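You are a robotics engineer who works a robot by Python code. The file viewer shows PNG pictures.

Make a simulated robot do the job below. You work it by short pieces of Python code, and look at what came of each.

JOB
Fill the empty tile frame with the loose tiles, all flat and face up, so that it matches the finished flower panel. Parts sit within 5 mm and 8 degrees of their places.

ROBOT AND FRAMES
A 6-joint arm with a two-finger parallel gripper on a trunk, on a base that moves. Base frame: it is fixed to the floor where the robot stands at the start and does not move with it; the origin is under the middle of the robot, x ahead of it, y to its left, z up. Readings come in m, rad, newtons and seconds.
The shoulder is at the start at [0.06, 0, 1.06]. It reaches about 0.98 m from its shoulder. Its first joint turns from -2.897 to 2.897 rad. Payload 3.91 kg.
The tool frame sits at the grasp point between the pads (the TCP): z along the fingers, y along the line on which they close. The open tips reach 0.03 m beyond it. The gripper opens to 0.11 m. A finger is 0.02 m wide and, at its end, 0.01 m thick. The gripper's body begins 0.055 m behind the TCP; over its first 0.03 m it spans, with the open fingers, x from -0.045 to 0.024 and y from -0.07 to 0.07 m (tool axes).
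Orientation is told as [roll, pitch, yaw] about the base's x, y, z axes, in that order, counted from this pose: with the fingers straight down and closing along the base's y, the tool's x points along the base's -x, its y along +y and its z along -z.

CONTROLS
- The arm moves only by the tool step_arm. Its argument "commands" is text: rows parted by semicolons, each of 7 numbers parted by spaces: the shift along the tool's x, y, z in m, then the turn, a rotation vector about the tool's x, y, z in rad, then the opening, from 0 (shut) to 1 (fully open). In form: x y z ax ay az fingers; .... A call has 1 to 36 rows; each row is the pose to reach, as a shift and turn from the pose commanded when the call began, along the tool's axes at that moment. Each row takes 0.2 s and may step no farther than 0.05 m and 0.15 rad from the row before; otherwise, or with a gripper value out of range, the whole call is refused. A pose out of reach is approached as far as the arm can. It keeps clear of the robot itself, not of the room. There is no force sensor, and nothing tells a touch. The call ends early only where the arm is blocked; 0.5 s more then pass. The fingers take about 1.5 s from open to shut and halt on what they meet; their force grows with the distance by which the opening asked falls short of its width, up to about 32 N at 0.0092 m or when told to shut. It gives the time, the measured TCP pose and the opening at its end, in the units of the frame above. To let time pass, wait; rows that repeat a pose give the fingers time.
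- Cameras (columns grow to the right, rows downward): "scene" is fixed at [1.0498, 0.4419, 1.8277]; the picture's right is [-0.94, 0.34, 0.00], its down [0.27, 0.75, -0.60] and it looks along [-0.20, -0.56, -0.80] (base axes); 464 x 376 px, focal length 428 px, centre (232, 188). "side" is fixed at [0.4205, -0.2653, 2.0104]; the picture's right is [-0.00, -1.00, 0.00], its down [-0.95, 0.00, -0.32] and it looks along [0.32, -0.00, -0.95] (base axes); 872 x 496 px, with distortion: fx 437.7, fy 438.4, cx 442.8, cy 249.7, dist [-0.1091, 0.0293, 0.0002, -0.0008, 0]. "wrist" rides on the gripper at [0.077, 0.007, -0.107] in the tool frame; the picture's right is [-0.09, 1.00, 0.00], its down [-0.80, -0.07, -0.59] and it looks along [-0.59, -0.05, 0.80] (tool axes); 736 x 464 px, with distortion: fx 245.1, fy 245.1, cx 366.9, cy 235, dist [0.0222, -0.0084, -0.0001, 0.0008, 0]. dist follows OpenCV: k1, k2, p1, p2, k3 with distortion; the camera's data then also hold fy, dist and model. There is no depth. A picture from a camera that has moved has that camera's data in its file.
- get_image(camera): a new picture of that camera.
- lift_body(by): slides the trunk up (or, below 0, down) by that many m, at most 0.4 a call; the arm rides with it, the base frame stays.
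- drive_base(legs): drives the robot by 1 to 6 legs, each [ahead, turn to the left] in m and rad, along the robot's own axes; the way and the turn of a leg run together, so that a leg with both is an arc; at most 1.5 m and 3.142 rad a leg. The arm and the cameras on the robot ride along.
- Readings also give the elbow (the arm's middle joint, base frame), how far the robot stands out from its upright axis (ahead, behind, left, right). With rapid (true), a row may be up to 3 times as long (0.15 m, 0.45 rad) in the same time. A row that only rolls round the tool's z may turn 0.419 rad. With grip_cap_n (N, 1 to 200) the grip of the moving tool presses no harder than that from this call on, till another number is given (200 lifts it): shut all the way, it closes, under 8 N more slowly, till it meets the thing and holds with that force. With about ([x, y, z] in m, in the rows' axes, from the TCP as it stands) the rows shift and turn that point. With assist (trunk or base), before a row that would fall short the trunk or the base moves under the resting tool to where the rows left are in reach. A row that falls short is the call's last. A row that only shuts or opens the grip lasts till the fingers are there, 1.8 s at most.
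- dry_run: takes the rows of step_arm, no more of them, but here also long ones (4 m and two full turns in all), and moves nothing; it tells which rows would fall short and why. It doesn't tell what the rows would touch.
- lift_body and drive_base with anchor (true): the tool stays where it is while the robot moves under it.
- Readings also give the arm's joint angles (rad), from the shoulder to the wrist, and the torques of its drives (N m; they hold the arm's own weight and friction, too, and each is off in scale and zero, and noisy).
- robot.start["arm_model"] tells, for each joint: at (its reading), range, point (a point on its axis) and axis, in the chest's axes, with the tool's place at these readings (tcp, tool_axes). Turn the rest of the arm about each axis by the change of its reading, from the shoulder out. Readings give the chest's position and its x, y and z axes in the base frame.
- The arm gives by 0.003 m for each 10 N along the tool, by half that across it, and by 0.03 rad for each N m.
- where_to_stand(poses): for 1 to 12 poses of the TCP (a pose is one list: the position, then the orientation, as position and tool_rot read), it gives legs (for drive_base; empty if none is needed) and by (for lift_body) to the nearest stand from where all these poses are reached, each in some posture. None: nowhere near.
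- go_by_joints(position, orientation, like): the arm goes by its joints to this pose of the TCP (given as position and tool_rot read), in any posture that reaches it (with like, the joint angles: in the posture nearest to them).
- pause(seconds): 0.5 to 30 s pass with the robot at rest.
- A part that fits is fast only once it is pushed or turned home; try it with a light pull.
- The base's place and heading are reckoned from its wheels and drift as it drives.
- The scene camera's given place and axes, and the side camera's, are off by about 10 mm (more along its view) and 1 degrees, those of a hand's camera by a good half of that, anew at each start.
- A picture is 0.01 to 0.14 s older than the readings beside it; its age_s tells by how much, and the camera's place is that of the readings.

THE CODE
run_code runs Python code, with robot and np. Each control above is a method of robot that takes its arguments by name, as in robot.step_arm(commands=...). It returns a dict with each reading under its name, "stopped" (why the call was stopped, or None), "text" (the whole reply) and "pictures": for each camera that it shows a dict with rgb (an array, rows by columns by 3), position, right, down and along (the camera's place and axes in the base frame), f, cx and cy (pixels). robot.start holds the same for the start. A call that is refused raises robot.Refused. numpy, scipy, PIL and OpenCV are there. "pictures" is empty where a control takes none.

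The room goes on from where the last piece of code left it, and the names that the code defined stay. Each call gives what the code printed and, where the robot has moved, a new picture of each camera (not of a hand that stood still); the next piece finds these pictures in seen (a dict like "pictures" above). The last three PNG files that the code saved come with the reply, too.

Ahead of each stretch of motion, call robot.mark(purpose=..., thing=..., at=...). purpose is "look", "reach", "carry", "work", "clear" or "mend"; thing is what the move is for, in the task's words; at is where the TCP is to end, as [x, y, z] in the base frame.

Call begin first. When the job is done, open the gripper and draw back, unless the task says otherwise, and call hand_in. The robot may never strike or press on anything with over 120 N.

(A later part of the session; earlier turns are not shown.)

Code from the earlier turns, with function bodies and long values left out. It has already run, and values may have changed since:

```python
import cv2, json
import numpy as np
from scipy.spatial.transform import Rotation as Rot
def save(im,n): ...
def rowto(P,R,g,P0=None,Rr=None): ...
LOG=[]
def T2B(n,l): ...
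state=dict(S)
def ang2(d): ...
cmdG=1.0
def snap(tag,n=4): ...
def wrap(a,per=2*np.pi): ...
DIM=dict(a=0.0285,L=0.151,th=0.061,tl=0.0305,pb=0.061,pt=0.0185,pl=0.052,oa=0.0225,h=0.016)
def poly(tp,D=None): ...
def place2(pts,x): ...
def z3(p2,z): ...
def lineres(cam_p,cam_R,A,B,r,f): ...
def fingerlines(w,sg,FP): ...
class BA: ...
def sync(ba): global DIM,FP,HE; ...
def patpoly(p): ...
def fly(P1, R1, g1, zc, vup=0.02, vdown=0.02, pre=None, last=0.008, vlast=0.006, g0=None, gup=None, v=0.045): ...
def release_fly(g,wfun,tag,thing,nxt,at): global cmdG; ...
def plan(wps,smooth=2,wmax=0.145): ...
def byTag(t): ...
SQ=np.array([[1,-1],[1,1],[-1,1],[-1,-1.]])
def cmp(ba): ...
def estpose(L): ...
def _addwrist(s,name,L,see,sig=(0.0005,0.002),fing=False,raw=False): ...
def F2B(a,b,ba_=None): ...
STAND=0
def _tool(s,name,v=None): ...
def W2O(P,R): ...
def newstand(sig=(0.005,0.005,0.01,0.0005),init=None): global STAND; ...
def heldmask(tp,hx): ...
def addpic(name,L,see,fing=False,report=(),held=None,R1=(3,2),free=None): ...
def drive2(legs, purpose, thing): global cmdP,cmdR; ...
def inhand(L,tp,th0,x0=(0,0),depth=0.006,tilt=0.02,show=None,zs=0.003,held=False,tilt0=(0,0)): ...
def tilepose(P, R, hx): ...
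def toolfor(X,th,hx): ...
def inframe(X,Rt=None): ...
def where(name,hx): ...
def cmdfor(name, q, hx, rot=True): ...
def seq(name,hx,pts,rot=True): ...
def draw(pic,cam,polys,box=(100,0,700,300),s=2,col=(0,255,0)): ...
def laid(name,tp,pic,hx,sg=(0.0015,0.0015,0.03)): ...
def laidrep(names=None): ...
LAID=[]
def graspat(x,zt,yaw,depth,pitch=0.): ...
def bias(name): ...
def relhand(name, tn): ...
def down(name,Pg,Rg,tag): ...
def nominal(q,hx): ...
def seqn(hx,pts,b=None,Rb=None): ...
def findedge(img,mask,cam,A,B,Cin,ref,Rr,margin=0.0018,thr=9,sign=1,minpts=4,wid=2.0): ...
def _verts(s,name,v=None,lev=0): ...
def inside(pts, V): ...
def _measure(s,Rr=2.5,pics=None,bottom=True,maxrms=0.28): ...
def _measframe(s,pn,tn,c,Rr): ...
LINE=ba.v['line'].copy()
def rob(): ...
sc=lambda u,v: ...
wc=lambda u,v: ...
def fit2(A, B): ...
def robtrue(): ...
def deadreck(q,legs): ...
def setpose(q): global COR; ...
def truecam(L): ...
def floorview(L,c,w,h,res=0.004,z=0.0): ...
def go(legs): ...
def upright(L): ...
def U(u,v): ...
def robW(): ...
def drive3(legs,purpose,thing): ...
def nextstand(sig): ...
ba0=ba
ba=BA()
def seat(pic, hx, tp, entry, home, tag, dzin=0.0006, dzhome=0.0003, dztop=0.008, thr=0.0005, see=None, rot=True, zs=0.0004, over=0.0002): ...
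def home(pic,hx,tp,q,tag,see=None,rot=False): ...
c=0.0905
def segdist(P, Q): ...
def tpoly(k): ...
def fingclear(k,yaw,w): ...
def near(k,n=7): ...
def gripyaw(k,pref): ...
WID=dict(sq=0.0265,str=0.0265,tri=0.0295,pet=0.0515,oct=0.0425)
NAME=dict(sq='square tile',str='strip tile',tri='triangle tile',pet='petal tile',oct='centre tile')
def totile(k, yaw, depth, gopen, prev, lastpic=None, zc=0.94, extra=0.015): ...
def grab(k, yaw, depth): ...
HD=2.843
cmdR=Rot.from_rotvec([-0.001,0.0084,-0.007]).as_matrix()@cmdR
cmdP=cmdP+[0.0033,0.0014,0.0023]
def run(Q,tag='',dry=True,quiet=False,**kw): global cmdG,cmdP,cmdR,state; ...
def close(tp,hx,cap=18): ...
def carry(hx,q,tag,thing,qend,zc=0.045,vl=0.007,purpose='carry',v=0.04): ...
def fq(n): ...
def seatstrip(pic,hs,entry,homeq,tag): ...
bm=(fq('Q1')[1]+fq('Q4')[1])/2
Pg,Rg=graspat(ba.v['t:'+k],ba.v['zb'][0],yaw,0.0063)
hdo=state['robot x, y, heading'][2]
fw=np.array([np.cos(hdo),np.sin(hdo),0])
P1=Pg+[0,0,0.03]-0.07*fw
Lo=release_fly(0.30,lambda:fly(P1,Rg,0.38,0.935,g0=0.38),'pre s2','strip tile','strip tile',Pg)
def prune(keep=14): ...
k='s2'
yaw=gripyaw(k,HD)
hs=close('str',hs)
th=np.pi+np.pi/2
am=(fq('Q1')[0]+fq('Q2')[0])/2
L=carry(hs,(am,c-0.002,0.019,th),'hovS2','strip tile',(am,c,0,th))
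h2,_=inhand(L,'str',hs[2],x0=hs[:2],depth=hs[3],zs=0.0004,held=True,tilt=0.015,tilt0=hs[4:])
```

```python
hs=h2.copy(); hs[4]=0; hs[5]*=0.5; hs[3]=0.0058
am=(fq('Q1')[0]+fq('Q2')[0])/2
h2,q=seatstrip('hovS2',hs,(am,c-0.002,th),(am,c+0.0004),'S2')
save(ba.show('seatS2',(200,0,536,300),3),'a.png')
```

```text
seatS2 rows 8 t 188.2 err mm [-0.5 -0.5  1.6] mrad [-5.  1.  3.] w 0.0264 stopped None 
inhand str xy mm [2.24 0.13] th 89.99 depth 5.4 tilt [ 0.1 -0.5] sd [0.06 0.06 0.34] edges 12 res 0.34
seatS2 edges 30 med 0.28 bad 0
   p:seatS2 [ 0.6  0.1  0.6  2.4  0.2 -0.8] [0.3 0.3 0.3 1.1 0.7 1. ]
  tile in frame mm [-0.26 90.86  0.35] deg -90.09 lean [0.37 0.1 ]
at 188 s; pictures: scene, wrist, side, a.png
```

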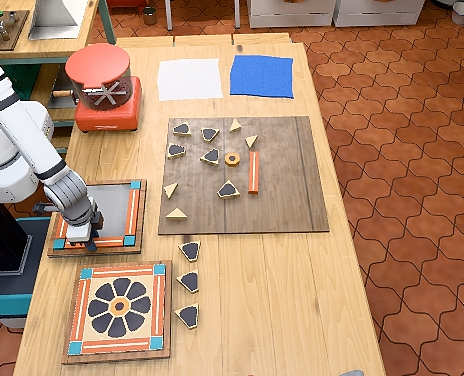

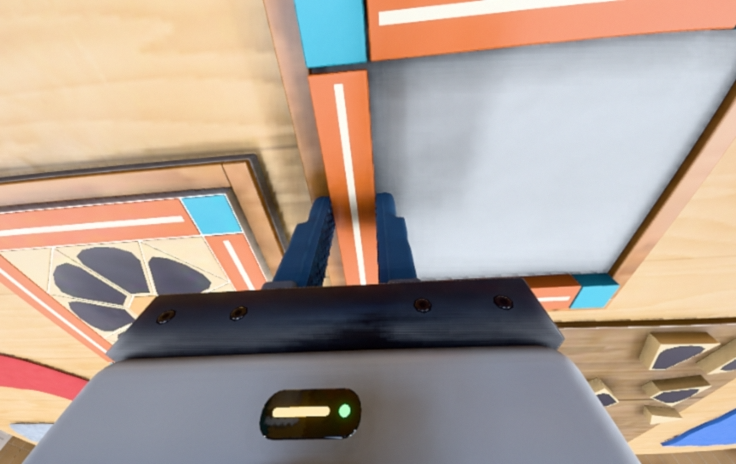

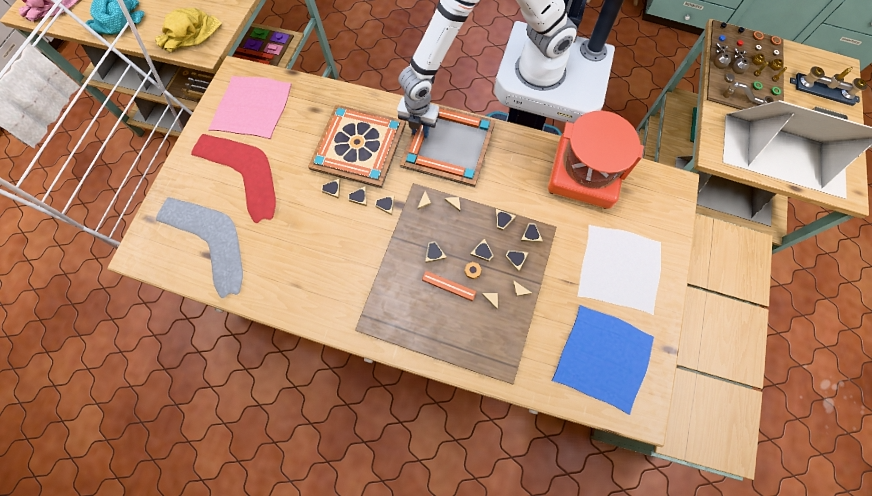

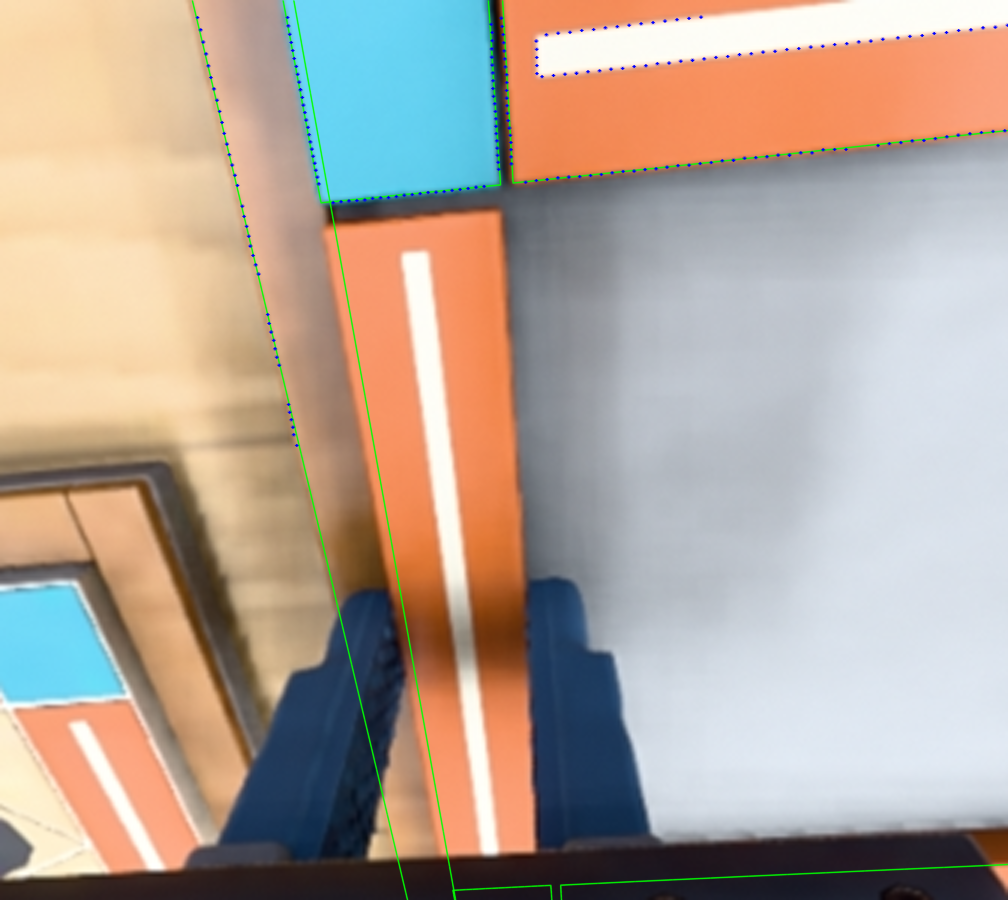

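```python
laid('S2','str','seatS2',h2)
cmdP=cmdP+[0,0,0.001]
k='s3'; yaw=gripyaw(k,HD+1.4); print(np.degrees(yaw))
Lo,L=totile(k,yaw,0.0063,0.30,'strip tile',zc=0.935)
addpic('openS2',Lo,['fr']+LAID,R1=(2.5,2)); addpic('hover'+k,L,near(k),fing=True); laidrep(); prune()
yaw=gripyaw(k,yaw); hs=grab(k,yaw,0.0063); hs=close('str',hs)
th=np.pi+np.pi/2
am=(fq('Q3')[0]+fq('Q4')[0])/2
L=carry(hs,(am,-c+0.002,0.019,th),'hovS3','strip tile',(am,-c,0,th))
h2,_=inhand(L,'str',hs[2],x0=hs[:2],depth=hs[3],zs=0.0004,held=True,tilt=0.015,tilt0=hs[4:])
addpic('hovS3',L,['fr']+LAID,held=('str',h2),R1=(3,2),report=['o4','zf','fd']); where('hovS3',h2); print(bias('hovS3')[0]); laidrep()
save(ba.show('hovS3',(50,0,650,300),2),'a.png')
```

```text
247.23849091957925
finger room [(np.float64(65.7), 'wO'), (np.float64(26.6), 'wO')]
hovers3 rows 17 t 192.8 err mm [0.  2.  1.2] mrad [-2. -5.  0.] w 0.0413 stopped None ([0.098, 1.227, 0.0, 0.565, 0.0, 1.354, -1.573], [-0.485, 0.125])
openS2 edges 44 med 0.39 bad 1
   p:openS2 [-0.   0.2  0.2  1.7 -0.6 -1.2] [0.2 0.3 0.3 1.  0.7 0.9]
hovers3 edges 42 med 0.39 bad 1
   p:hovers3 [-0.2 -0.5 -0.4 -1.8  2.5 -1.5] [0.3 0.3 0.2 1.2 1.3 1. ]
   Q3 [-89.89 -90.01] 0.06
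   Q2 [-89.35  89.03] 0.22
   S4 [-89.32  -0.99] -179.93
   Q4 [ 89.98 -89.96] 179.89
   Q1 [90.3  90.19] -89.75
   S1 [90.57  0.98] 0.1
   S2 [-0.05 90.69] -90.11
downs3 rows 4 t 193.9 err mm [ 0.5  0.  -0.9] mrad [-1. -3.  1.] w 0.0413 stopped None 
downs3 edges 41 med 0.45 bad 1
   p:downs3 [-0.1  0.   0.2 -0.7  1.5 -1.5] [0.2 0.3 0.2 1.1 1.5 0.9]
  before closing mm [-0.68 -0.97  7.58] deg [90.16 -0.17  0.01]
shut rows 1 t 195.0 err mm [-0.5  0.2  0.4] mrad [-2. -5.  1.] w 0.0264 stopped None 
inhand str xy mm [0.29 0.18] th 90.03 depth 7.09 tilt [ 0.1 -0.4] sd [0.05 0.05 0.32] edges 13 res 0.32
hovS3 rows 19 t 199.1 err mm [ 0.7  1.2 -0.4] mrad [1. 4. 3.] w 0.0263 stopped None ([0.358, 0.291, 0.0, 2.403, -0.002, 0.452, -0.37], [-0.485, 0.125])
inhand str xy mm [0.22 0.21] th 89.88 depth 7.41 tilt [ 0.1 -0.1] sd [0.06 0.06 0.32] edges 13 res 0.46
hovS3 edges 39 med 1.11 bad 4
   p:hovS3 [ 0.2 -0.2  0.7 -2.7  0.2  0.3] [0.2 0.2 0.3 1.1 1.  0.8]
   o4 [-286.3  -81.3  123.9   -0.3] [0.3 0.4 1.  0.3]
   zf [867.5] [0.3]
   fd [103.7 117.5   4.9   0. ] [   0.1    0.1    0.  1000. ]
  tile in frame mm [  0.84 -87.76  19.42] deg -89.99 lean [-0.17  0.33]
[0.0011 0.0004 0.    ]
   Q3 [-89.97 -89.96] -0.0
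   Q2 [-88.99  88.97] 0.43
   S4 [-89.11  -1.02] -179.97
   Q4 [ 90.01 -90.  ] 179.93
   Q1 [90.16 90.06] -89.76
   S1 [90.39  0.87] 0.04
   S2 [-0.11 90.63] -90.13
at 199 s; pictures: scene, wrist, side, a.png
```

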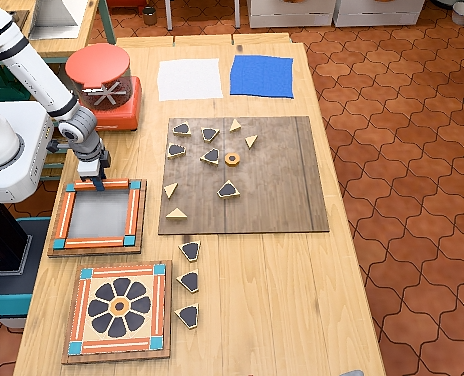

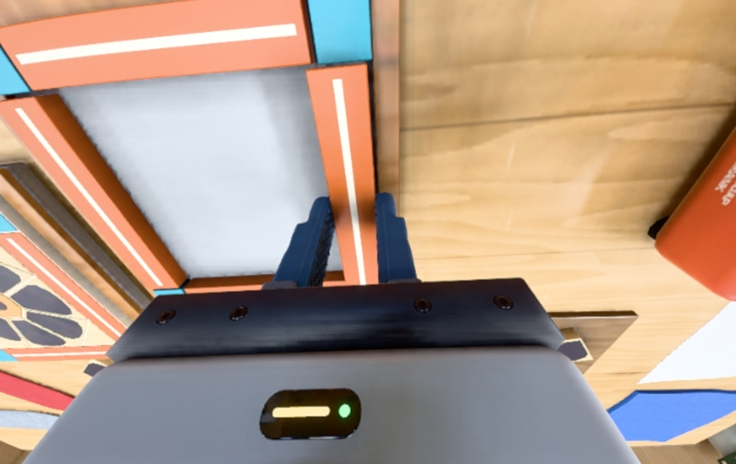

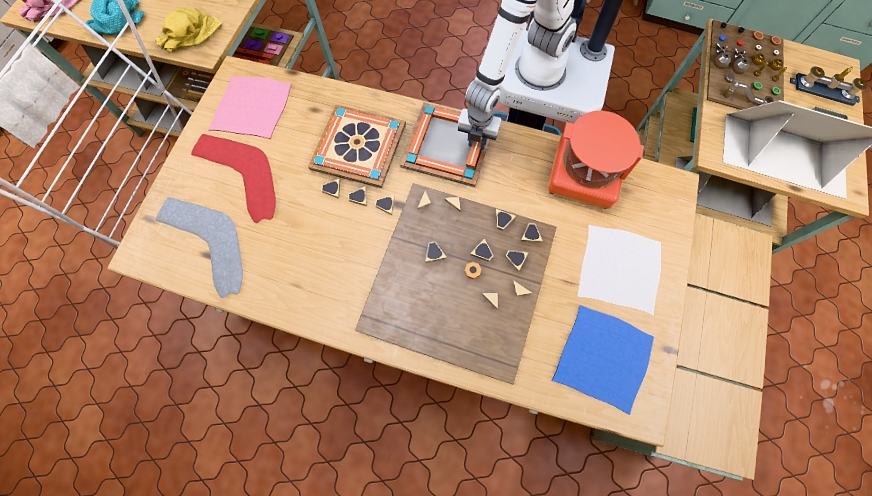

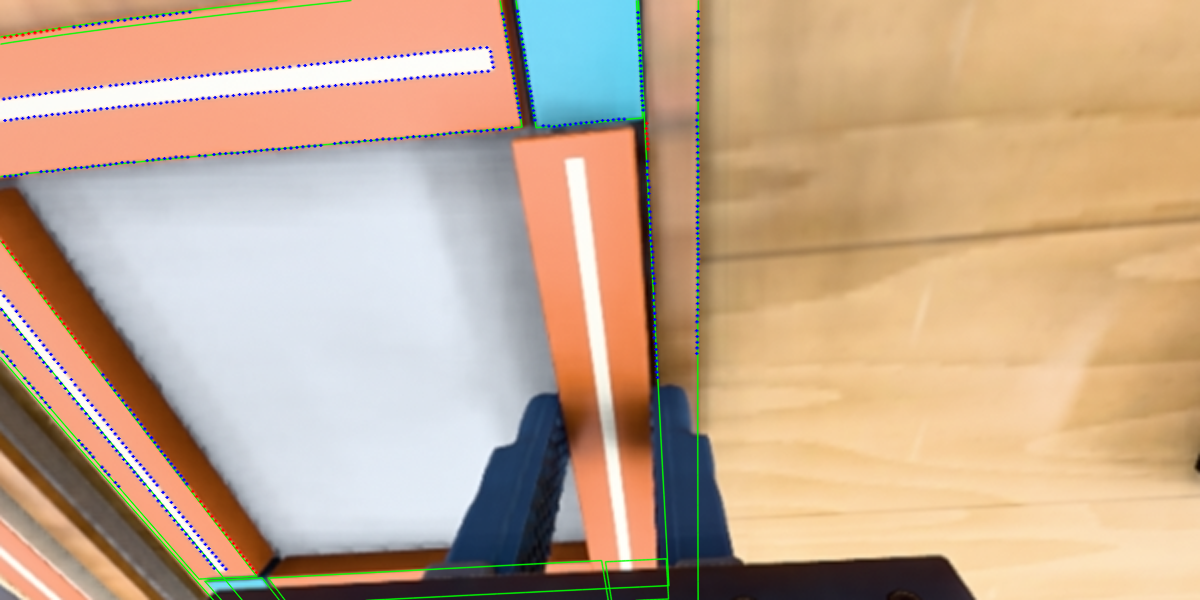

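```python
hs=h2.copy(); hs[4]=0; hs[5]*=0.5; hs[3]=0.0070
h2,q=seatstrip('hovS3',hs,(0.0,-c+0.002,th),(0.0,-c-0.0003),'S3')
save(ba.show('seatS3',(200,0,536,300),3),'a.png')
```

```text
seatS3 rows 8 t 200.8 err mm [1.6 0.8 0.1] mrad [-2.  1. -0.] w 0.0263 stopped None 
inhand str xy mm [0.25 0.14] th 89.88 depth 6.84 tilt [0.1 0.1] sd [0.06 0.05 0.32] edges 13 res 0.46
seatS3 edges 31 med 1.14 bad 7
   p:seatS3 [-0.6  0.2  0.5 -2.2  1.1  0.8] [0.2 0.2 0.3 1.  1.1 0.8]
  tile in frame mm [ -1.29 -90.07   0.09] deg -90.13 lean [-0.24  0.16]
at 201 s; pictures: scene, wrist, side, a.png
```

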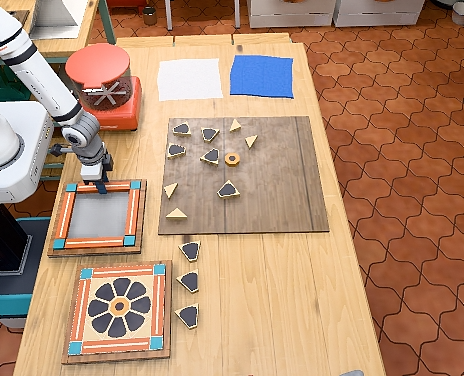

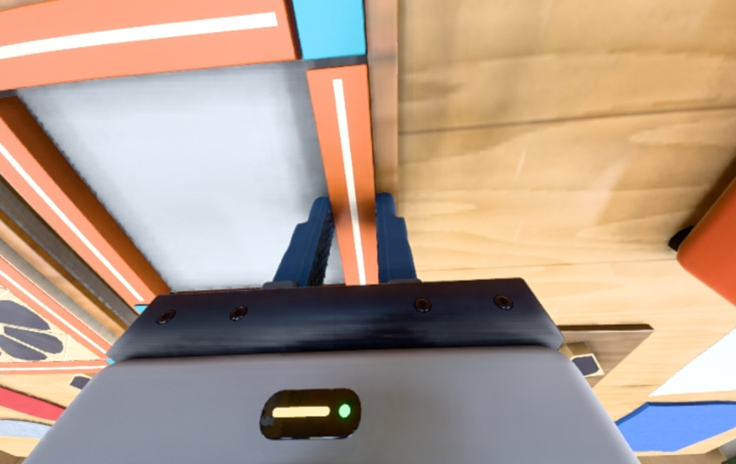

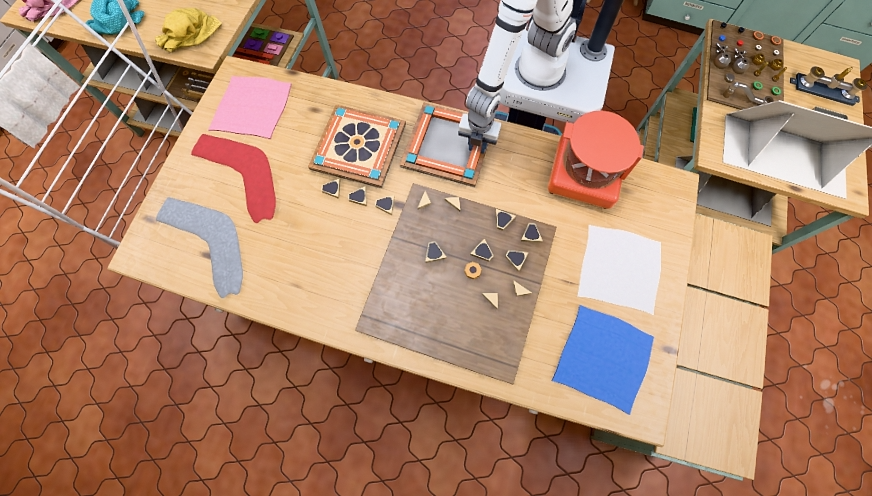

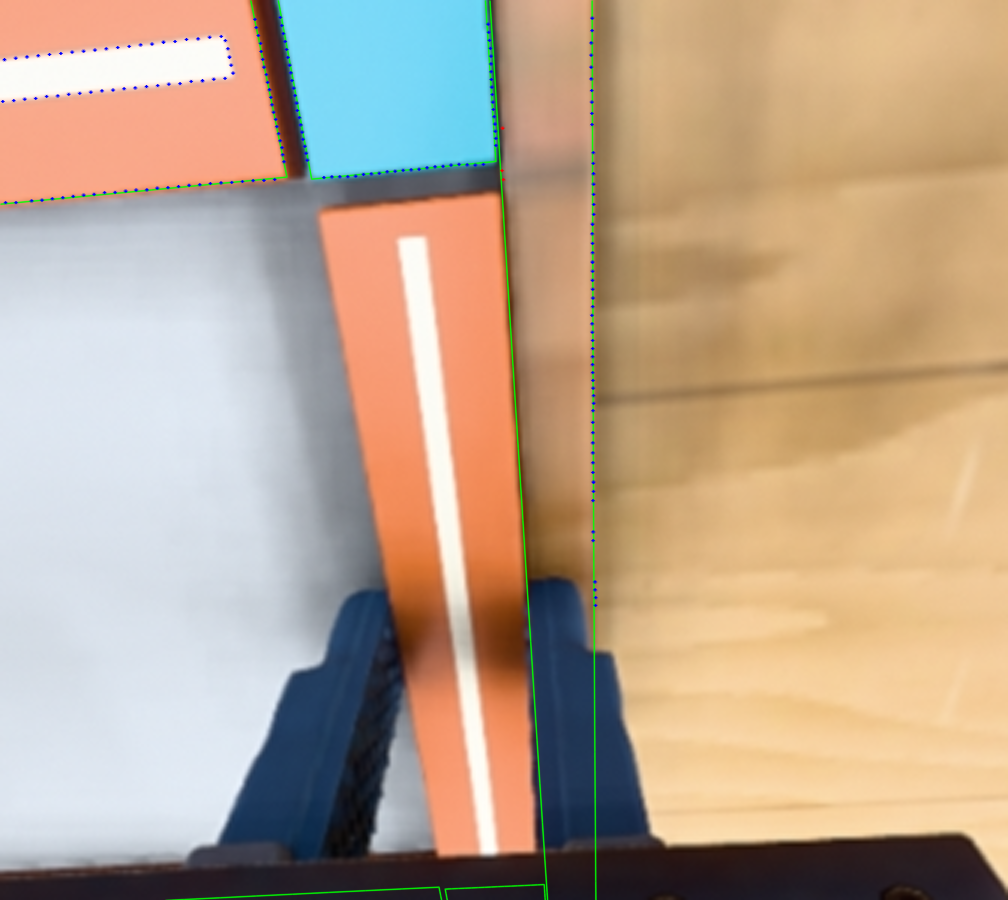

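```python
laid('S3','str','seatS3',h2)
def _verts(s,name,v=None,lev=0):
    v=v or s.v;tp=s.inst[name]['type']
    if tp=='frame':
        hi,ho,hr,dz=v['fd']; pr=s.dim(v)['h']-hr-dz
        return s.world(name,SQ*(ho if lev in(4,6) else hi),v,-pr-(hr if lev in(5,6) else 0))
    if lev==2: return s.world(name,patpoly(v['pat']) if tp=='pet' else SQ*v.get('line',LINE),v,v['dec'][0] if 'dec' in v else 0.0)
    D=s.dim(v); return s.world(name,poly(tp,D),v,-lev*D['h'])
BA.verts=_verts
def _res(s,v):
    cp={pn:s.campose(pn,v) for pn in s.pics}; VV={}; r=[]
    if s.obs:
        AA=[];BB=[]
        for pn,tn,i,lev,e in s.obs:
            if (tn,lev) not in VV: VV[tn,lev]=s.verts(tn,v,lev)
            V=VV[tn,lev];AA.append(V[i]);BB.append(V[(i+1)%len(V)])
        Pp=np.array([cp[o[0]][0] for o in s.obs]);Rr=np.array([cp[o[0]][1] for o in s.obs])
        n=np.einsum('ni,nij->nj',np.cross(np.array(AA)-Pp,np.array(BB)-Pp),Rr); q=s._r
        if 'ic' in v:
            ic=v['ic']; wr=np.array([s.pics[o[0]]['wrist'] for o in s.obs])[:,None]; q=q.copy(); r2=(q[...,:2]**2).sum(-1); k=1+wr*(ic[0]+ic[1]*r2+ic[2]*r2*r2)
            q[...,0]=q[...,0]*k+wr*ic[3]; q[...,1]=q[...,1]*(k+wr*ic[5])+wr*ic[4]
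        d=np.einsum('nkj,nj->nk',q,n)/np.hypot(n[:,0],n[:,1])[:,None]
        r.append((d*s._w[:,None]).ravel())
    h=s.he(v)
    for pn,sg,k,e in s.fobs:
        A,B,_=fingerlines(s.pics[pn]['L']['w'],sg,v['fp'])[k]; r.append(lineres(h['t'],h['R'],A,B,e['r'],245.1)/0.4)
    return np.concatenate(r) if r else np.zeros(0)
BA.res=_res
def clone(b):
    n=BA.__new__(BA); n.__dict__.update({k:(dict(v) if isinstance(v,dict) else list(v) if isinstance(v,list) else v) for k,v in b.__dict__.items()})
    for d in(n.v,n.m,n.sg):
        for k in d: d[k]=d[k].copy()
    return n
def cost(b): return float(np.sum(np.log1p((b.r/1.5)**2)))
for nm,b0 in(('front',ba0),('far',ba)):
    b=clone(b0); b.sg['fd'][3]=1e-7; b.solve(verbose=False,iters=4); print(nm,'base',cost(b))
    b.sg['fd'][3]=0.001; b.add('dec',[0],None,0.0005); b.solve(verbose=False,iters=4); print(' +heights',cost(b),b.v['fd']*1000,b.v['dec']*1000,b.v['he']*1000)
    b.add('ic',np.zeros(6),None,[0.01,0.01,0.003,0.01,0.01,0.003]); b.solve(verbose=False,iters=5); print(' +lens',cost(b),b.v['ic'],b.sd['ic'],b.v['fd']*1000,b.v['dec']*1000,b.v['he']*1000)
    # signed residual (mm-free, px) by kind of edge
    rr=b.r[:2*len(b.obs)].reshape(-1,2).mean(1)*np.array([b.osig(o) for o in b.obs]); kinds={}
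    for o,x in zip(b.obs,rr):
        if b.pics[o[0]]['wrist']: kinds.setdefault((b.inst[o[1]]['type'],b.inst[o[1]]['zk']=='zf',o[3]),[]).append(x)
    print({k:(len(v),round(float(np.median(v)),2),round(float(1.48*np.median(np.abs(v-np.median(v)))),2)) for k,v in kinds.items()})
```

```text
front base 744.576749799664
 +heights 580.2402352179895 [103.7765 117.9689   4.8221  -0.0191] [0.4986] [ 0.4806  8.4029  1.1586  8.2175  4.9463 -8.1715]
 +lens 556.9202471712942 [-0.0068 -0.0002 -0.0004  0.0014 -0.0031  0.0005] [0.0019 0.0005 0.0002 0.0005 0.002  0.0009] [103.676  117.8589   4.8316   0.0281] [0.4918] [ 1.0619  8.4884  1.1013  8.8004  2.0502 -8.3561]
{('str', False, 2): (117, 0.03, 0.08), ('str', False, 0): (161, 0.09, 0.12), ('pet', False, 2): (208, -0.03, 0.13), ('pet', False, 0): (50, 0.06, 0.2), ('sq', False, 0): (120, -0.03, 0.19), ('sq', False, 1): (29, 0.16, 0.18), ('oct', False, 0): (41, 0.02, 0.09), ('tri', False, 0): (62, 0.03, 0.11), ('tri', False, 1): (12, -0.26, 0.3), ('str', False, 1): (42, 0.1, 0.17), ('pet', False, 1): (9, -0.22, 0.1), ('oct', False, 1): (8, -0.02, 0.16), ('frame', True, 3): (103, -0.01, 0.12), ('frame', True, 4): (117, 0.01, 0.1), ('frame', True, 5): (48, 0.01, 0.05), ('sq', True, 0): (47, 0.01, 0.15), ('str', True, 2): (7, -0.03, 0.14), ('str', True, 0): (19, 0.14, 0.23)}
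far base 494.1187563073927
 +heights 387.4755961267251 [103.7418 117.5181   4.9296  -0.0694] [0.498] [ 0.7143  8.2753  0.9169  7.9271  4.0073 -8.6018]
 +lens 363.73818776483506 [-0.0049 -0.0042  0.0006  0.002  -0.0011  0.0005] [0.0014 0.0008 0.0002 0.0007 0.0017 0.0012] [103.7386 117.5102   4.9192  -0.057 ] [0.4854] [ 0.8917  8.1867  0.5387  7.6914  4.2551 -8.6886]
{('frame', True, 4): (46, -0.01, 0.16), ('frame', True, 3): (39, 0.0, 0.26), ('frame', True, 5): (23, -0.01, 0.06), ('sq', True, 0): (55, 0.0, 0.18), ('str', False, 2): (62, 0.05, 0.08), ('str', False, 0): (63, -0.01, 0.21), ('tri', False, 0): (6, 0.03, 0.09), ('pet', False, 2): (100, -0.02, 0.09), ('pet', False, 0): (33, 0.03, 0.21), ('pet', False, 1): (10, -0.22, 0.17), ('str', True, 2): (87, 0.02, 0.14), ('str', True, 0): (78, 0.08, 0.2), ('tri', False, 1): (1, 0.1, 0.0), ('str', False, 1): (8, 0.01, 0.1), ('oct', False, 0): (29, 0.06, 0.11), ('oct', False, 1): (10, -0.17, 0.17)}
at 201 s; pictures: none, as the robot has not moved
```

```python
_v=BA.verts
def _verts(s,name,v=None,lev=0):
    X=_v(s,name,v,lev)
    return X+[0,0,0.0005] if (lev==2 and s.inst[name]['type']!='frame') else X
BA.verts=_verts
for b in(ba0,ba): b.sg['fd'][3]=1e-7
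ba0.solve(verbose=False)
for k in('he','dim','pat','line','fp'): ba.m[k]=ba0.v[k].copy()
ba.solve(); sync(ba); PAT=ba.v['pat'].copy(); LINE=ba.v['line'].copy()
for k in ['he','dim','pat','line','fd','zb','z2','zf']: print(k,np.round(ba0.v[k]*1000,2),np.round(ba.v[k]*1000,2))
laidrep()
def camok(P,yaw):
    # room between the hand (with its camera) and the mixer, in m
    hand=place2(np.array([[0.05,0.075],[0.05,-0.075],[-0.11,-0.03],[-0.11,0.03]]),[P[0],P[1],yaw])
    mix=np.array([T2B(1.11,-0.235),T2B(1.11,-0.45),T2B(1.33,-0.45),T2B(1.33,-0.235)])
    return segdist(hand,mix)
def q7(P,yaw):
    sh=T2B(1.516,-0.126); return -np.degrees(wrap(yaw-ang2(np.array(P[:2])-sh)))
fy=ba.v['t:fr'][2]
ASG=dict(t4=(1,-1),t3=(-1,1),t1=(-1,-1),t2=(1,1)); PET=dict(pC=2,pB=3,pE=4,pD=5,wF=6,wH=7,wG=0,pA=1)
for k,s_ in list(ASG.items())+list(PET.items()):
    x=ba.v['t:'+k]; ths=np.arctan2(s_[1],s_[0]) if k in ASG else s_*np.pi/4; r_=0.093 if k in ASG else 0.05; Ps=F2B(r_*np.cos(ths),r_*np.sin(ths)); d=wrap(ths+fy-x[2])
    for sg in(1,-1):
        y=x[2]-sg*np.pi/2
        room=min(camok(x[:2]*(1-f)+Ps*f,y+d*f) for f in np.linspace(0,1,11))
        print(k,'yaw',round(np.degrees(y)%360),'turn',round(np.degrees(d)),'q7',round(q7(x,y)),round(q7(Ps,y+d)),'mixer',round(room,3),'fingers',fingclear(k,y,WID[ba.inst[k]['type']]+0.015) if sg==1 else '')
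```

```text
edges 650 median|r| 0.42 >3: 54
he [ 0.49  8.4   1.15  8.21  4.92 -8.18] [ 0.59  8.39  1.02  8.13  4.18 -8.48]
dim [ 26.43 148.4   59.13  29.54  60.    17.7   51.35  21.29  13.15] [ 26.37 148.48  59.13  29.54  60.    17.68  51.45  21.26  13.13]
pat [ 24.08  22.48  11.95  17.35  20.34   9.56  21.33 -22.91   7.82] [ 24.07  22.49  11.94  17.36  20.38   9.52  21.38 -22.92   7.91]
line [ 2.13 70.1 ] [ 2.11 70.1 ]
fd [103.73 117.93   4.82   0.  ] [103.69 117.5    4.91  -0.  ]
zb [861.55] [861.67]
z2 [852.53] [853.16]
zf [867.34] [867.27]
   Q3 [-90.   -90.15] 0.02
   Q2 [-89.8   88.88] 0.42
   S4 [-89.31  -1.14] -179.91
   Q4 [ 89.95 -90.11] 179.94
   Q1 [90.13 90.06] -89.76
   S1 [90.37  0.84] 0.06
   S2 [-0.14 90.53] -90.11
   S3 [ -1.28 -90.12] -90.1
t4 yaw 224 turn -16 q7 -58 -75 mixer 0.088 fingers [(np.float64(67.9), 'wO'), (np.float64(29.9), 't3')]
t4 yaw 44 turn -16 q7 122 105 mixer 0.102 fingers 
t3 yaw 55 turn -26 q7 117 99 mixer 0.173 fingers [(np.float64(19.9), 'pD'), (np.float64(33.9), 't4')]
t3 yaw 235 turn -26 q7 -63 -81 mixer 0.132 fingers 
t1 yaw 160 turn -41 q7 -19 24 mixer 0.154 fingers [(np.float64(61.2), 'wF'), (np.float64(20.1), 't2')]
t1 yaw 340 turn -41 q7 161 -156 mixer 0.164 fingers 
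t2 yaw 230 turn 68 q7 -82 178 mixer 0.166 fingers [(np.float64(40.4), 't1'), (np.float64(83.0), 't1')]
t2 yaw 50 turn 68 q7 98 -2 mixer 0.142 fingers 
pC yaw 317 turn 26 q7 -155 141 mixer 0.134 fingers [(np.float64(23.9), 'pD'), (np.float64(41.9), 'wO')]
pC yaw 137 turn 26 q7 25 -39 mixer 0.104 fingers 
pB yaw 85 turn -56 q7 89 100 mixer 0.054 fingers [(np.float64(38.1), 'pA'), (np.float64(16.1), 'pD')]
pB yaw 265 turn -56 q7 -91 -80 mixer 0.026 fingers 
pE yaw 102 turn -29 q7 48 60 mixer 0.195 fingers [(np.float64(91.8), 't1'), (np.float64(66.4), 'wO')]
pE yaw 282 turn -29 q7 -132 -120 mixer 0.255 fingers 
pD yaw 151 turn -33 q7 19 19 mixer 0.057 fingers [(np.float64(20.6), 'pC'), (np.float64(52.8), 't3')]
pD yaw 331 turn -33 q7 -161 -161 mixer 0.095 fingers 
wF yaw 175 turn -11 q7 -42 -27 mixer 0.193 fingers [(np.float64(7.5), 'wG'), (np.float64(55.4), 't1')]
wF yaw 355 turn -11 q7 138 153 mixer 0.194 fingers 
wH yaw 181 turn 27 q7 -60 -77 mixer 0.195 fingers [(np.float64(89.7), 'wG'), (np.float64(17.5), 'wG')]
wH yaw 1 turn 27 q7 120 103 mixer 0.184 fingers 
wG yaw 186 turn 67 q7 -59 -128 mixer 0.269 fingers [(np.float64(12.2), 'wH'), (np.float64(11.8), 'wF')]
wG yaw 6 turn 67 q7 121 52 mixer 0.209 fingers 
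pA yaw 250 turn 49 q7 -85 -176 mixer 0.047 fingers [(np.float64(35.1), 'pC'), (np.float64(65.6), 'pB')]
pA yaw 70 turn 49 q7 95 4 mixer 0.043 fingers
at 201 s; pictures: none, as the robot has not moved
```

```python
def fpoly(tp,q): return place2(poly(tp),np.array([q[0],q[1],q[-1]]))
def clear_in(tp,q,show=True):
    P=fpoly(tp,q); d=sorted((round(segdist(P,fpoly(ba.inst[n]['type'],fq(n)))*1000,1),n) for n in LAID)
    if show: print('  room mm',[(float(a),b) for a,b in d[:4]])
    return d[0][0]
def fetch(k,yawpref,depth,prev,gopen,lastname,extra=0.015):
    tp=ba.inst[k]['type']; yaw=gripyaw(k,np.radians(yawpref))
    Lo,L=totile(k,yaw,depth,gopen,prev,zc=0.935,extra=extra)
    addpic('open'+lastname,Lo,['fr']+LAID,R1=(2.5,2)); laidrep([lastname])
    addpic('hover'+k,L,near(k)+['fr'],fing=True); prune()
    yaw=gripyaw(k,yaw); hx=grab(k,yaw,depth); return close(tp,hx),Lo
def hoverat(hx,tp,entry,final,tag,dz=0.0175):
    L=carry(hx,(entry[0],entry[1],dz,entry[2]),'hov'+tag,NAME[tp],(final[0],final[1],0.006,final[2]),zc=0.048,vl=0.006)
    h2,b=inhand(L,tp,hx[2],x0=hx[:2],depth=hx[3],zs=0.0003,held=True,tilt=0.012,tilt0=hx[4:])
    addpic('hov'+tag,L,['fr']+LAID,held=(tp,h2),R1=(3,2)); q=where('hov'+tag,h2); clear_in(tp,q)
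    im=ba.show('hov'+tag,(150,40,570,300),3,extra=[heldverts('hov'+tag,tp,h2)]); save(im,'a.png')
    return h2
def heldverts(pic,tp,hx):
    X,Rt=tilepose(*ba.tool(pic),hx); return X+z3(poly(tp),0)@Rt.T
A0,B0=0.0004,0.0002
def triq(s,r):
    th=np.arctan2(s[1],s[0]); d=r*np.sqrt(2)-DIM['tl']/2; return np.array([A0+d*np.cos(th),B0+d*np.sin(th),th])
k='t4'; ent,fin=triq(ASG[k],0.0747),triq(ASG[k],0.0760); clear_in('tri',ent); clear_in('tri',fin)
hx,Lo=fetch(k,224,0.0055,'strip tile',0.30,'S3')
for q in ((*ent[:2],0.0175,ent[2]),(*fin[:2],0.006,fin[2])):
    P,R=nominal(q,hx); print(robot.dry_run(commands=rowto(cmdP+[0,0,0.04],cmdR,0)+';'+rowto(P+[0,0,0.03],R,0)+';'+rowto(P,R,0))['text'])
save(cv2.resize(LOG[-1]['pic']['rgb'][130:300,230:490],None,fx=4,fy=4,interpolation=cv2.INTER_CUBIC),'a.png')
```

```text
room mm [(2.1, 'S1'), (2.4, 'Q4'), (2.5, 'S3'), (109.3, 'S4')]
  room mm [(0.8, 'S1'), (1.1, 'Q4'), (1.2, 'S3'), (110.6, 'S4')]
finger room [(np.float64(67.9), 'wO'), (np.float64(29.9), 't3')]
hovert4 rows 16 t 205.2 err mm [ 2.3 -1.4 -1. ] mrad [ 0. -5. -6.] w 0.0443 stopped None ([-0.066, 1.168, 0.0, 0.691, -0.003, 1.286, -1.002], [-0.485, 0.125])
openS3 edges 46 med 0.73 bad 4
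   p:openS3 [ 0.2 -0.1  0.4 -1.   0.3  0.9] [0.2 0.2 0.2 1.  1.1 0.8]
   S3 [ -1.12 -90.  ] -90.07
hovert4 edges 29 med 0.22 bad 0
   p:hovert4 [ 0.2  1.   0.1  1.2  0.4 -0.8] [0.2 0.3 0.3 1.4 1.7 1.7]
downt4 rows 4 t 206.4 err mm [-0.4 -0.4  0.3] mrad [ 0. -5. -6.] w 0.0443 stopped None 
downt4 edges 26 med 0.26 bad 0
   p:downt4 [ 0.2  0.8 -0.6  2.2  1.   0.4] [0.2 0.2 0.2 1.3 1.4 1.3]
  before closing mm [-0.41  1.01  6.14] deg [90.4   0.03 -0.25]
shut rows 1 t 207.9 err mm [-0.5 -0.4  0.7] mrad [ 0. -4. -4.] w 0.0287 stopped None 
inhand tri xy mm [-0.66  0.19] th 89.98 depth 5.75 tilt [-0.  -0.2] sd [0.22 0.09 0.35] edges 4 res 0.79
every row is in reach
every row is in reach
at 208 s; pictures: scene, wrist, side, a.png
```

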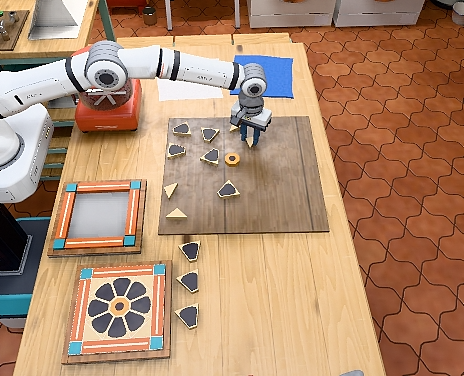

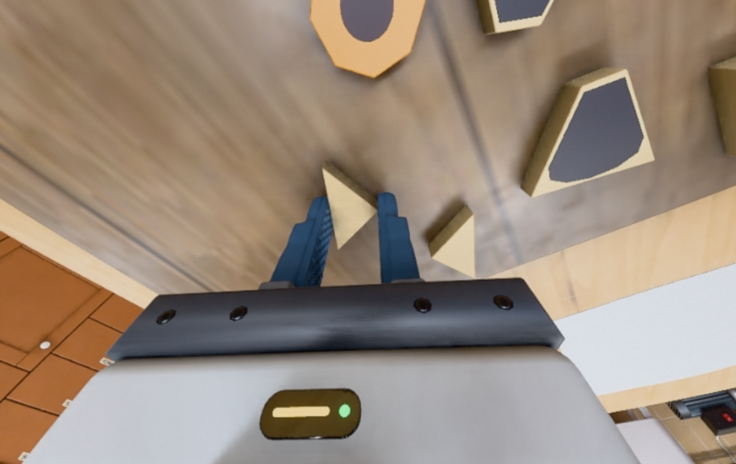

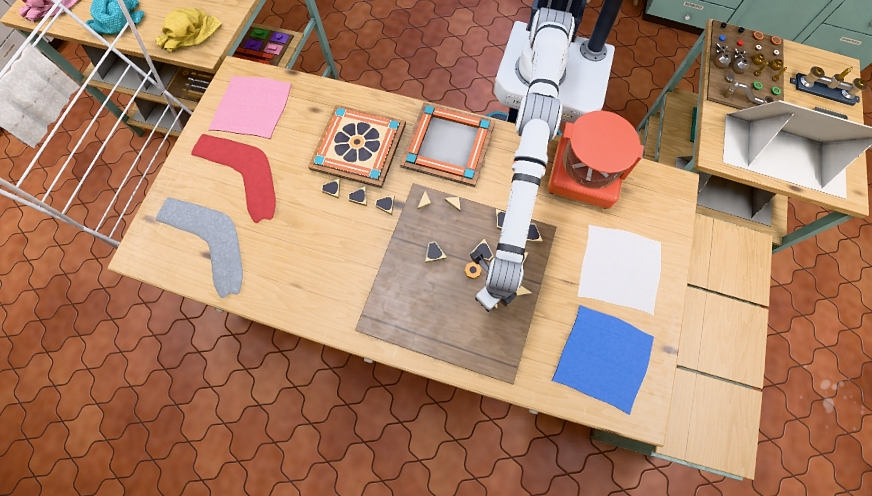

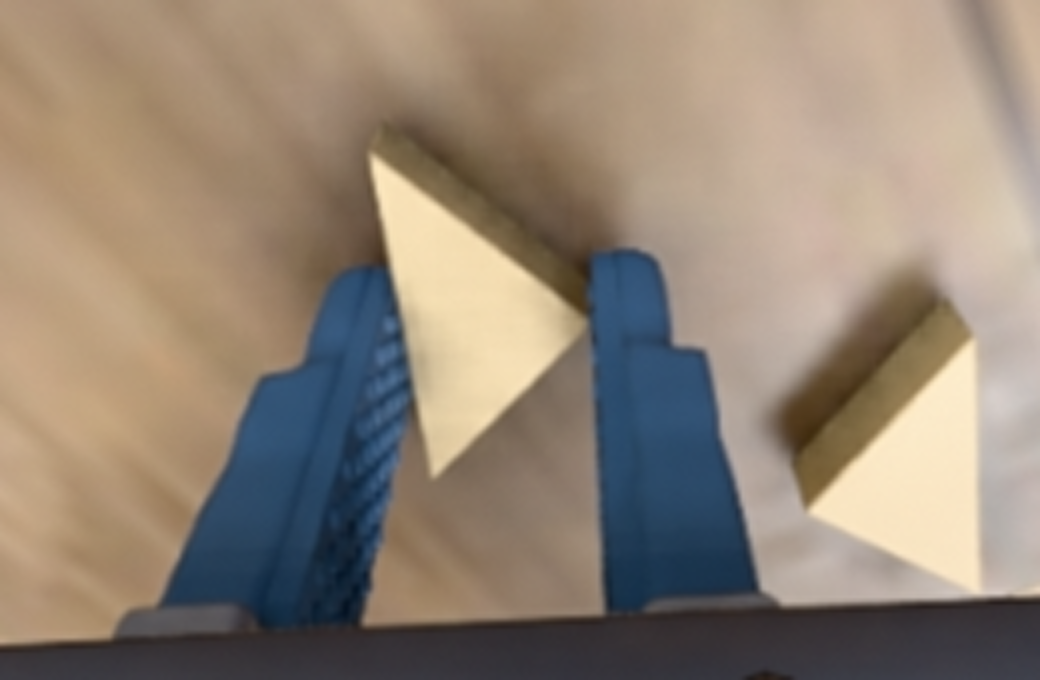

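```python
hx[4:]=0; hx[3]=0.006
h2=hoverat(hx,'tri',ent,fin,'T4'); print(state['joint angles'])
```

```text
hovT4 rows 22 t 212.6 err mm [-1.4  1.5 -0.4] mrad [-2.  0. -1.] w 0.0287 stopped None ([0.51, 0.222, 0.0, 2.532, 0.005, 0.389, -1.311], [-0.485, 0.125])
inhand tri xy mm [-0.69  0.24] th 89.9 depth 5.8 tilt [-0.   0.2] sd [0.2  0.1  0.28] edges 4 res 0.54
hovT4 edges 49 med 0.48 bad 2
   p:hovT4 [ 0.3  0.3 -0.3 -0.3  0.2  1.4] [0.2 0.2 0.2 0.9 0.9 0.8]
  tile in frame mm [ 62.87 -62.49  15.94] deg -45.06 lean [-0.21  0.02]
  room mm [(3.9, 'Q4'), (3.9, 'S3'), (4.0, 'S1'), (107.1, 'S4')]
[0.51, 0.222, 0.0, 2.532, 0.005, 0.389, -1.311]
at 213 s; pictures: scene, wrist, side, a.png
```

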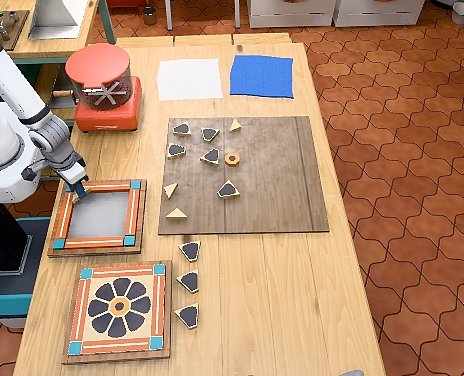

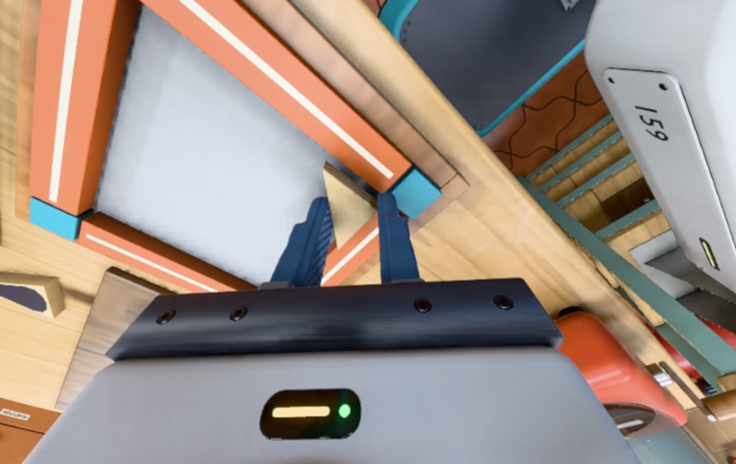

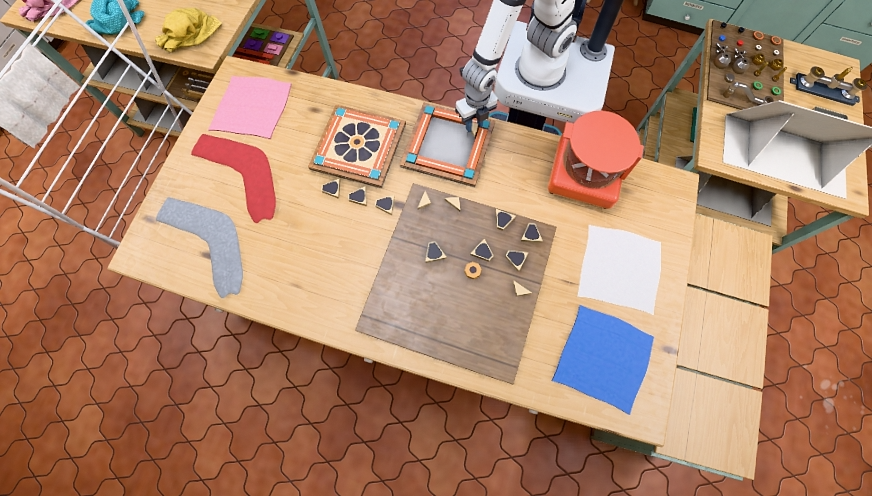

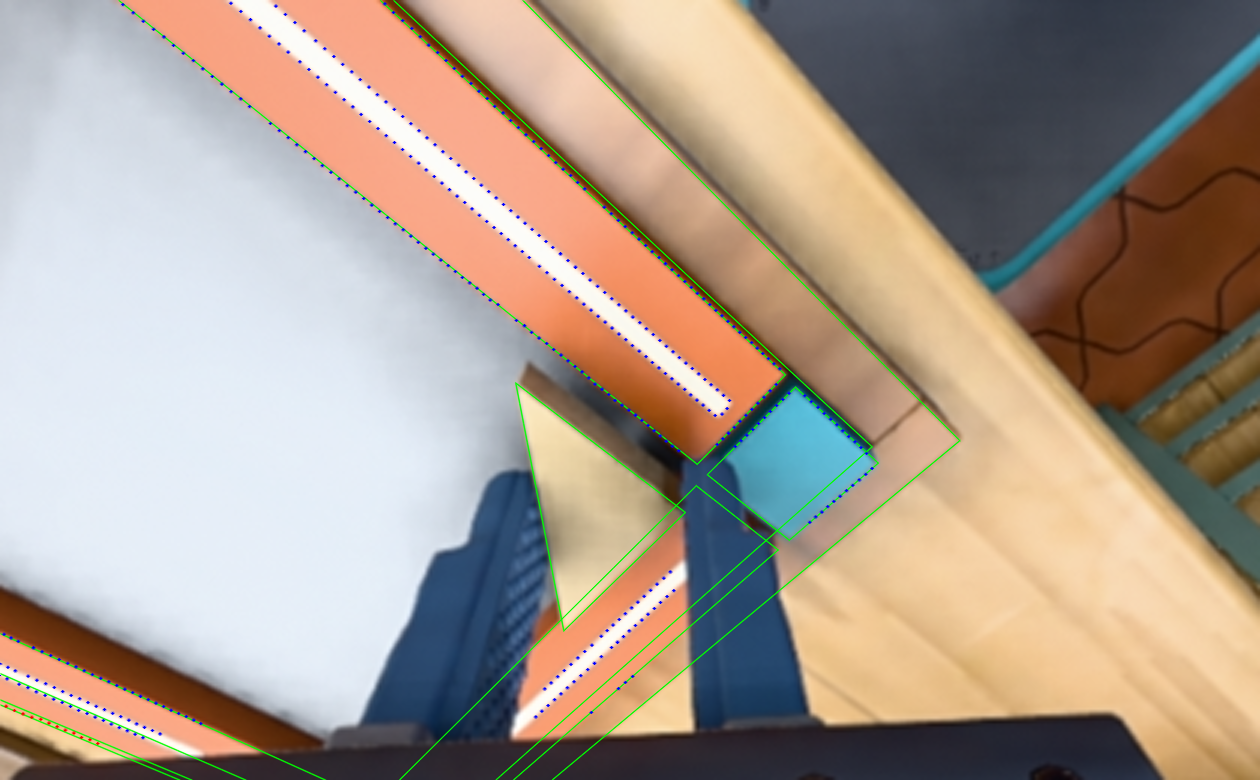

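```python
def cmdmix(name,q,hx,wb=0.6):
    P1,R1=cmdfor(name,q,hx); P0,R0_=nominal(q,hx)
    return wb*P1+(1-wb)*P0,Rot.from_matrix([R1,R0_]).mean([wb,1-wb]).as_matrix()
def insert(tag,hx,tp,entry,final,gapz=0.0012,wb=0.65):
    dz=hx[3]+gapz; w=[]
    for q,v in(((entry[0],entry[1],0.0145,entry[2]),0.003),((entry[0],entry[1],dz+0.002,entry[2]),0.0035),((final[0],final[1],dz,final[2]),0.002)):
        P,R=cmdmix('hov'+tag,q,hx,wb); w.append((P,R,cmdG,v))
    run(plan(w),'seat'+tag,quiet=True)
    return look('seat'+tag,hx,tp)
def look(name,hx,tp):
    L=snap(name,3); h2,_=inhand(L,tp,hx[2],x0=hx[:2],depth=hx[3],zs=0.0006,held=True,tilt=0.015,tilt0=hx[4:])
    h3=h2.copy(); 
    addpic(name,L,['fr']+LAID,held=(tp,h2),R1=(2.5,2)); q=where(name,h2); clear_in(tp,q); print('  tips above the tiles mm',round((q[2]-h2[3])*1000,2))
    save(ba.show(name,(200,80,520,300),4,extra=[heldverts(name,tp,h2)]),'a.png')
    return h2,q
def nudge(pic,hx,tp,final,tag,gapz=0.0011):
    run(plan(seq(pic,hx,[((final[0],final[1],hx[3]+gapz,final[2]),0.002)],rot=False),smooth=1),'home'+tag,quiet=True)
    return look('home'+tag,hx,tp)
hx=h2.copy(); hx[4:]=0
h2,q=insert('T4',hx,'tri',triq(ASG[k],0.074),fin); print(fin*1000)
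```

```text
seatT4 rows 6 t 213.9 err mm [-0.8  1.7 -1.2] mrad [-2.  1. -2.] w 0.0287 stopped None 
inhand tri xy mm [-0.44  0.18] th 89.93 depth 5.31 tilt [-0.   0.1] sd [0.28 0.11 0.47] edges 4 res 0.42
seatT4 edges 50 med 0.42 bad 1
   p:seatT4 [-0.4 -0.2 -0.2 -1.3  0.4  1.3] [0.2 0.2 0.2 0.9 0.8 0.7]
  tile in frame mm [ 65.14 -65.47   6.2 ] deg -45.0 lean [-0.01  0.04]
  room mm [(0.9, 'S3'), (1.4, 'Q4'), (1.7, 'S1'), (109.4, 'S4')]
  tips above the tiles mm 0.89
[  65.9557  -65.3557 -785.3982]
at 214 s; pictures: scene, wrist, side, a.png
```

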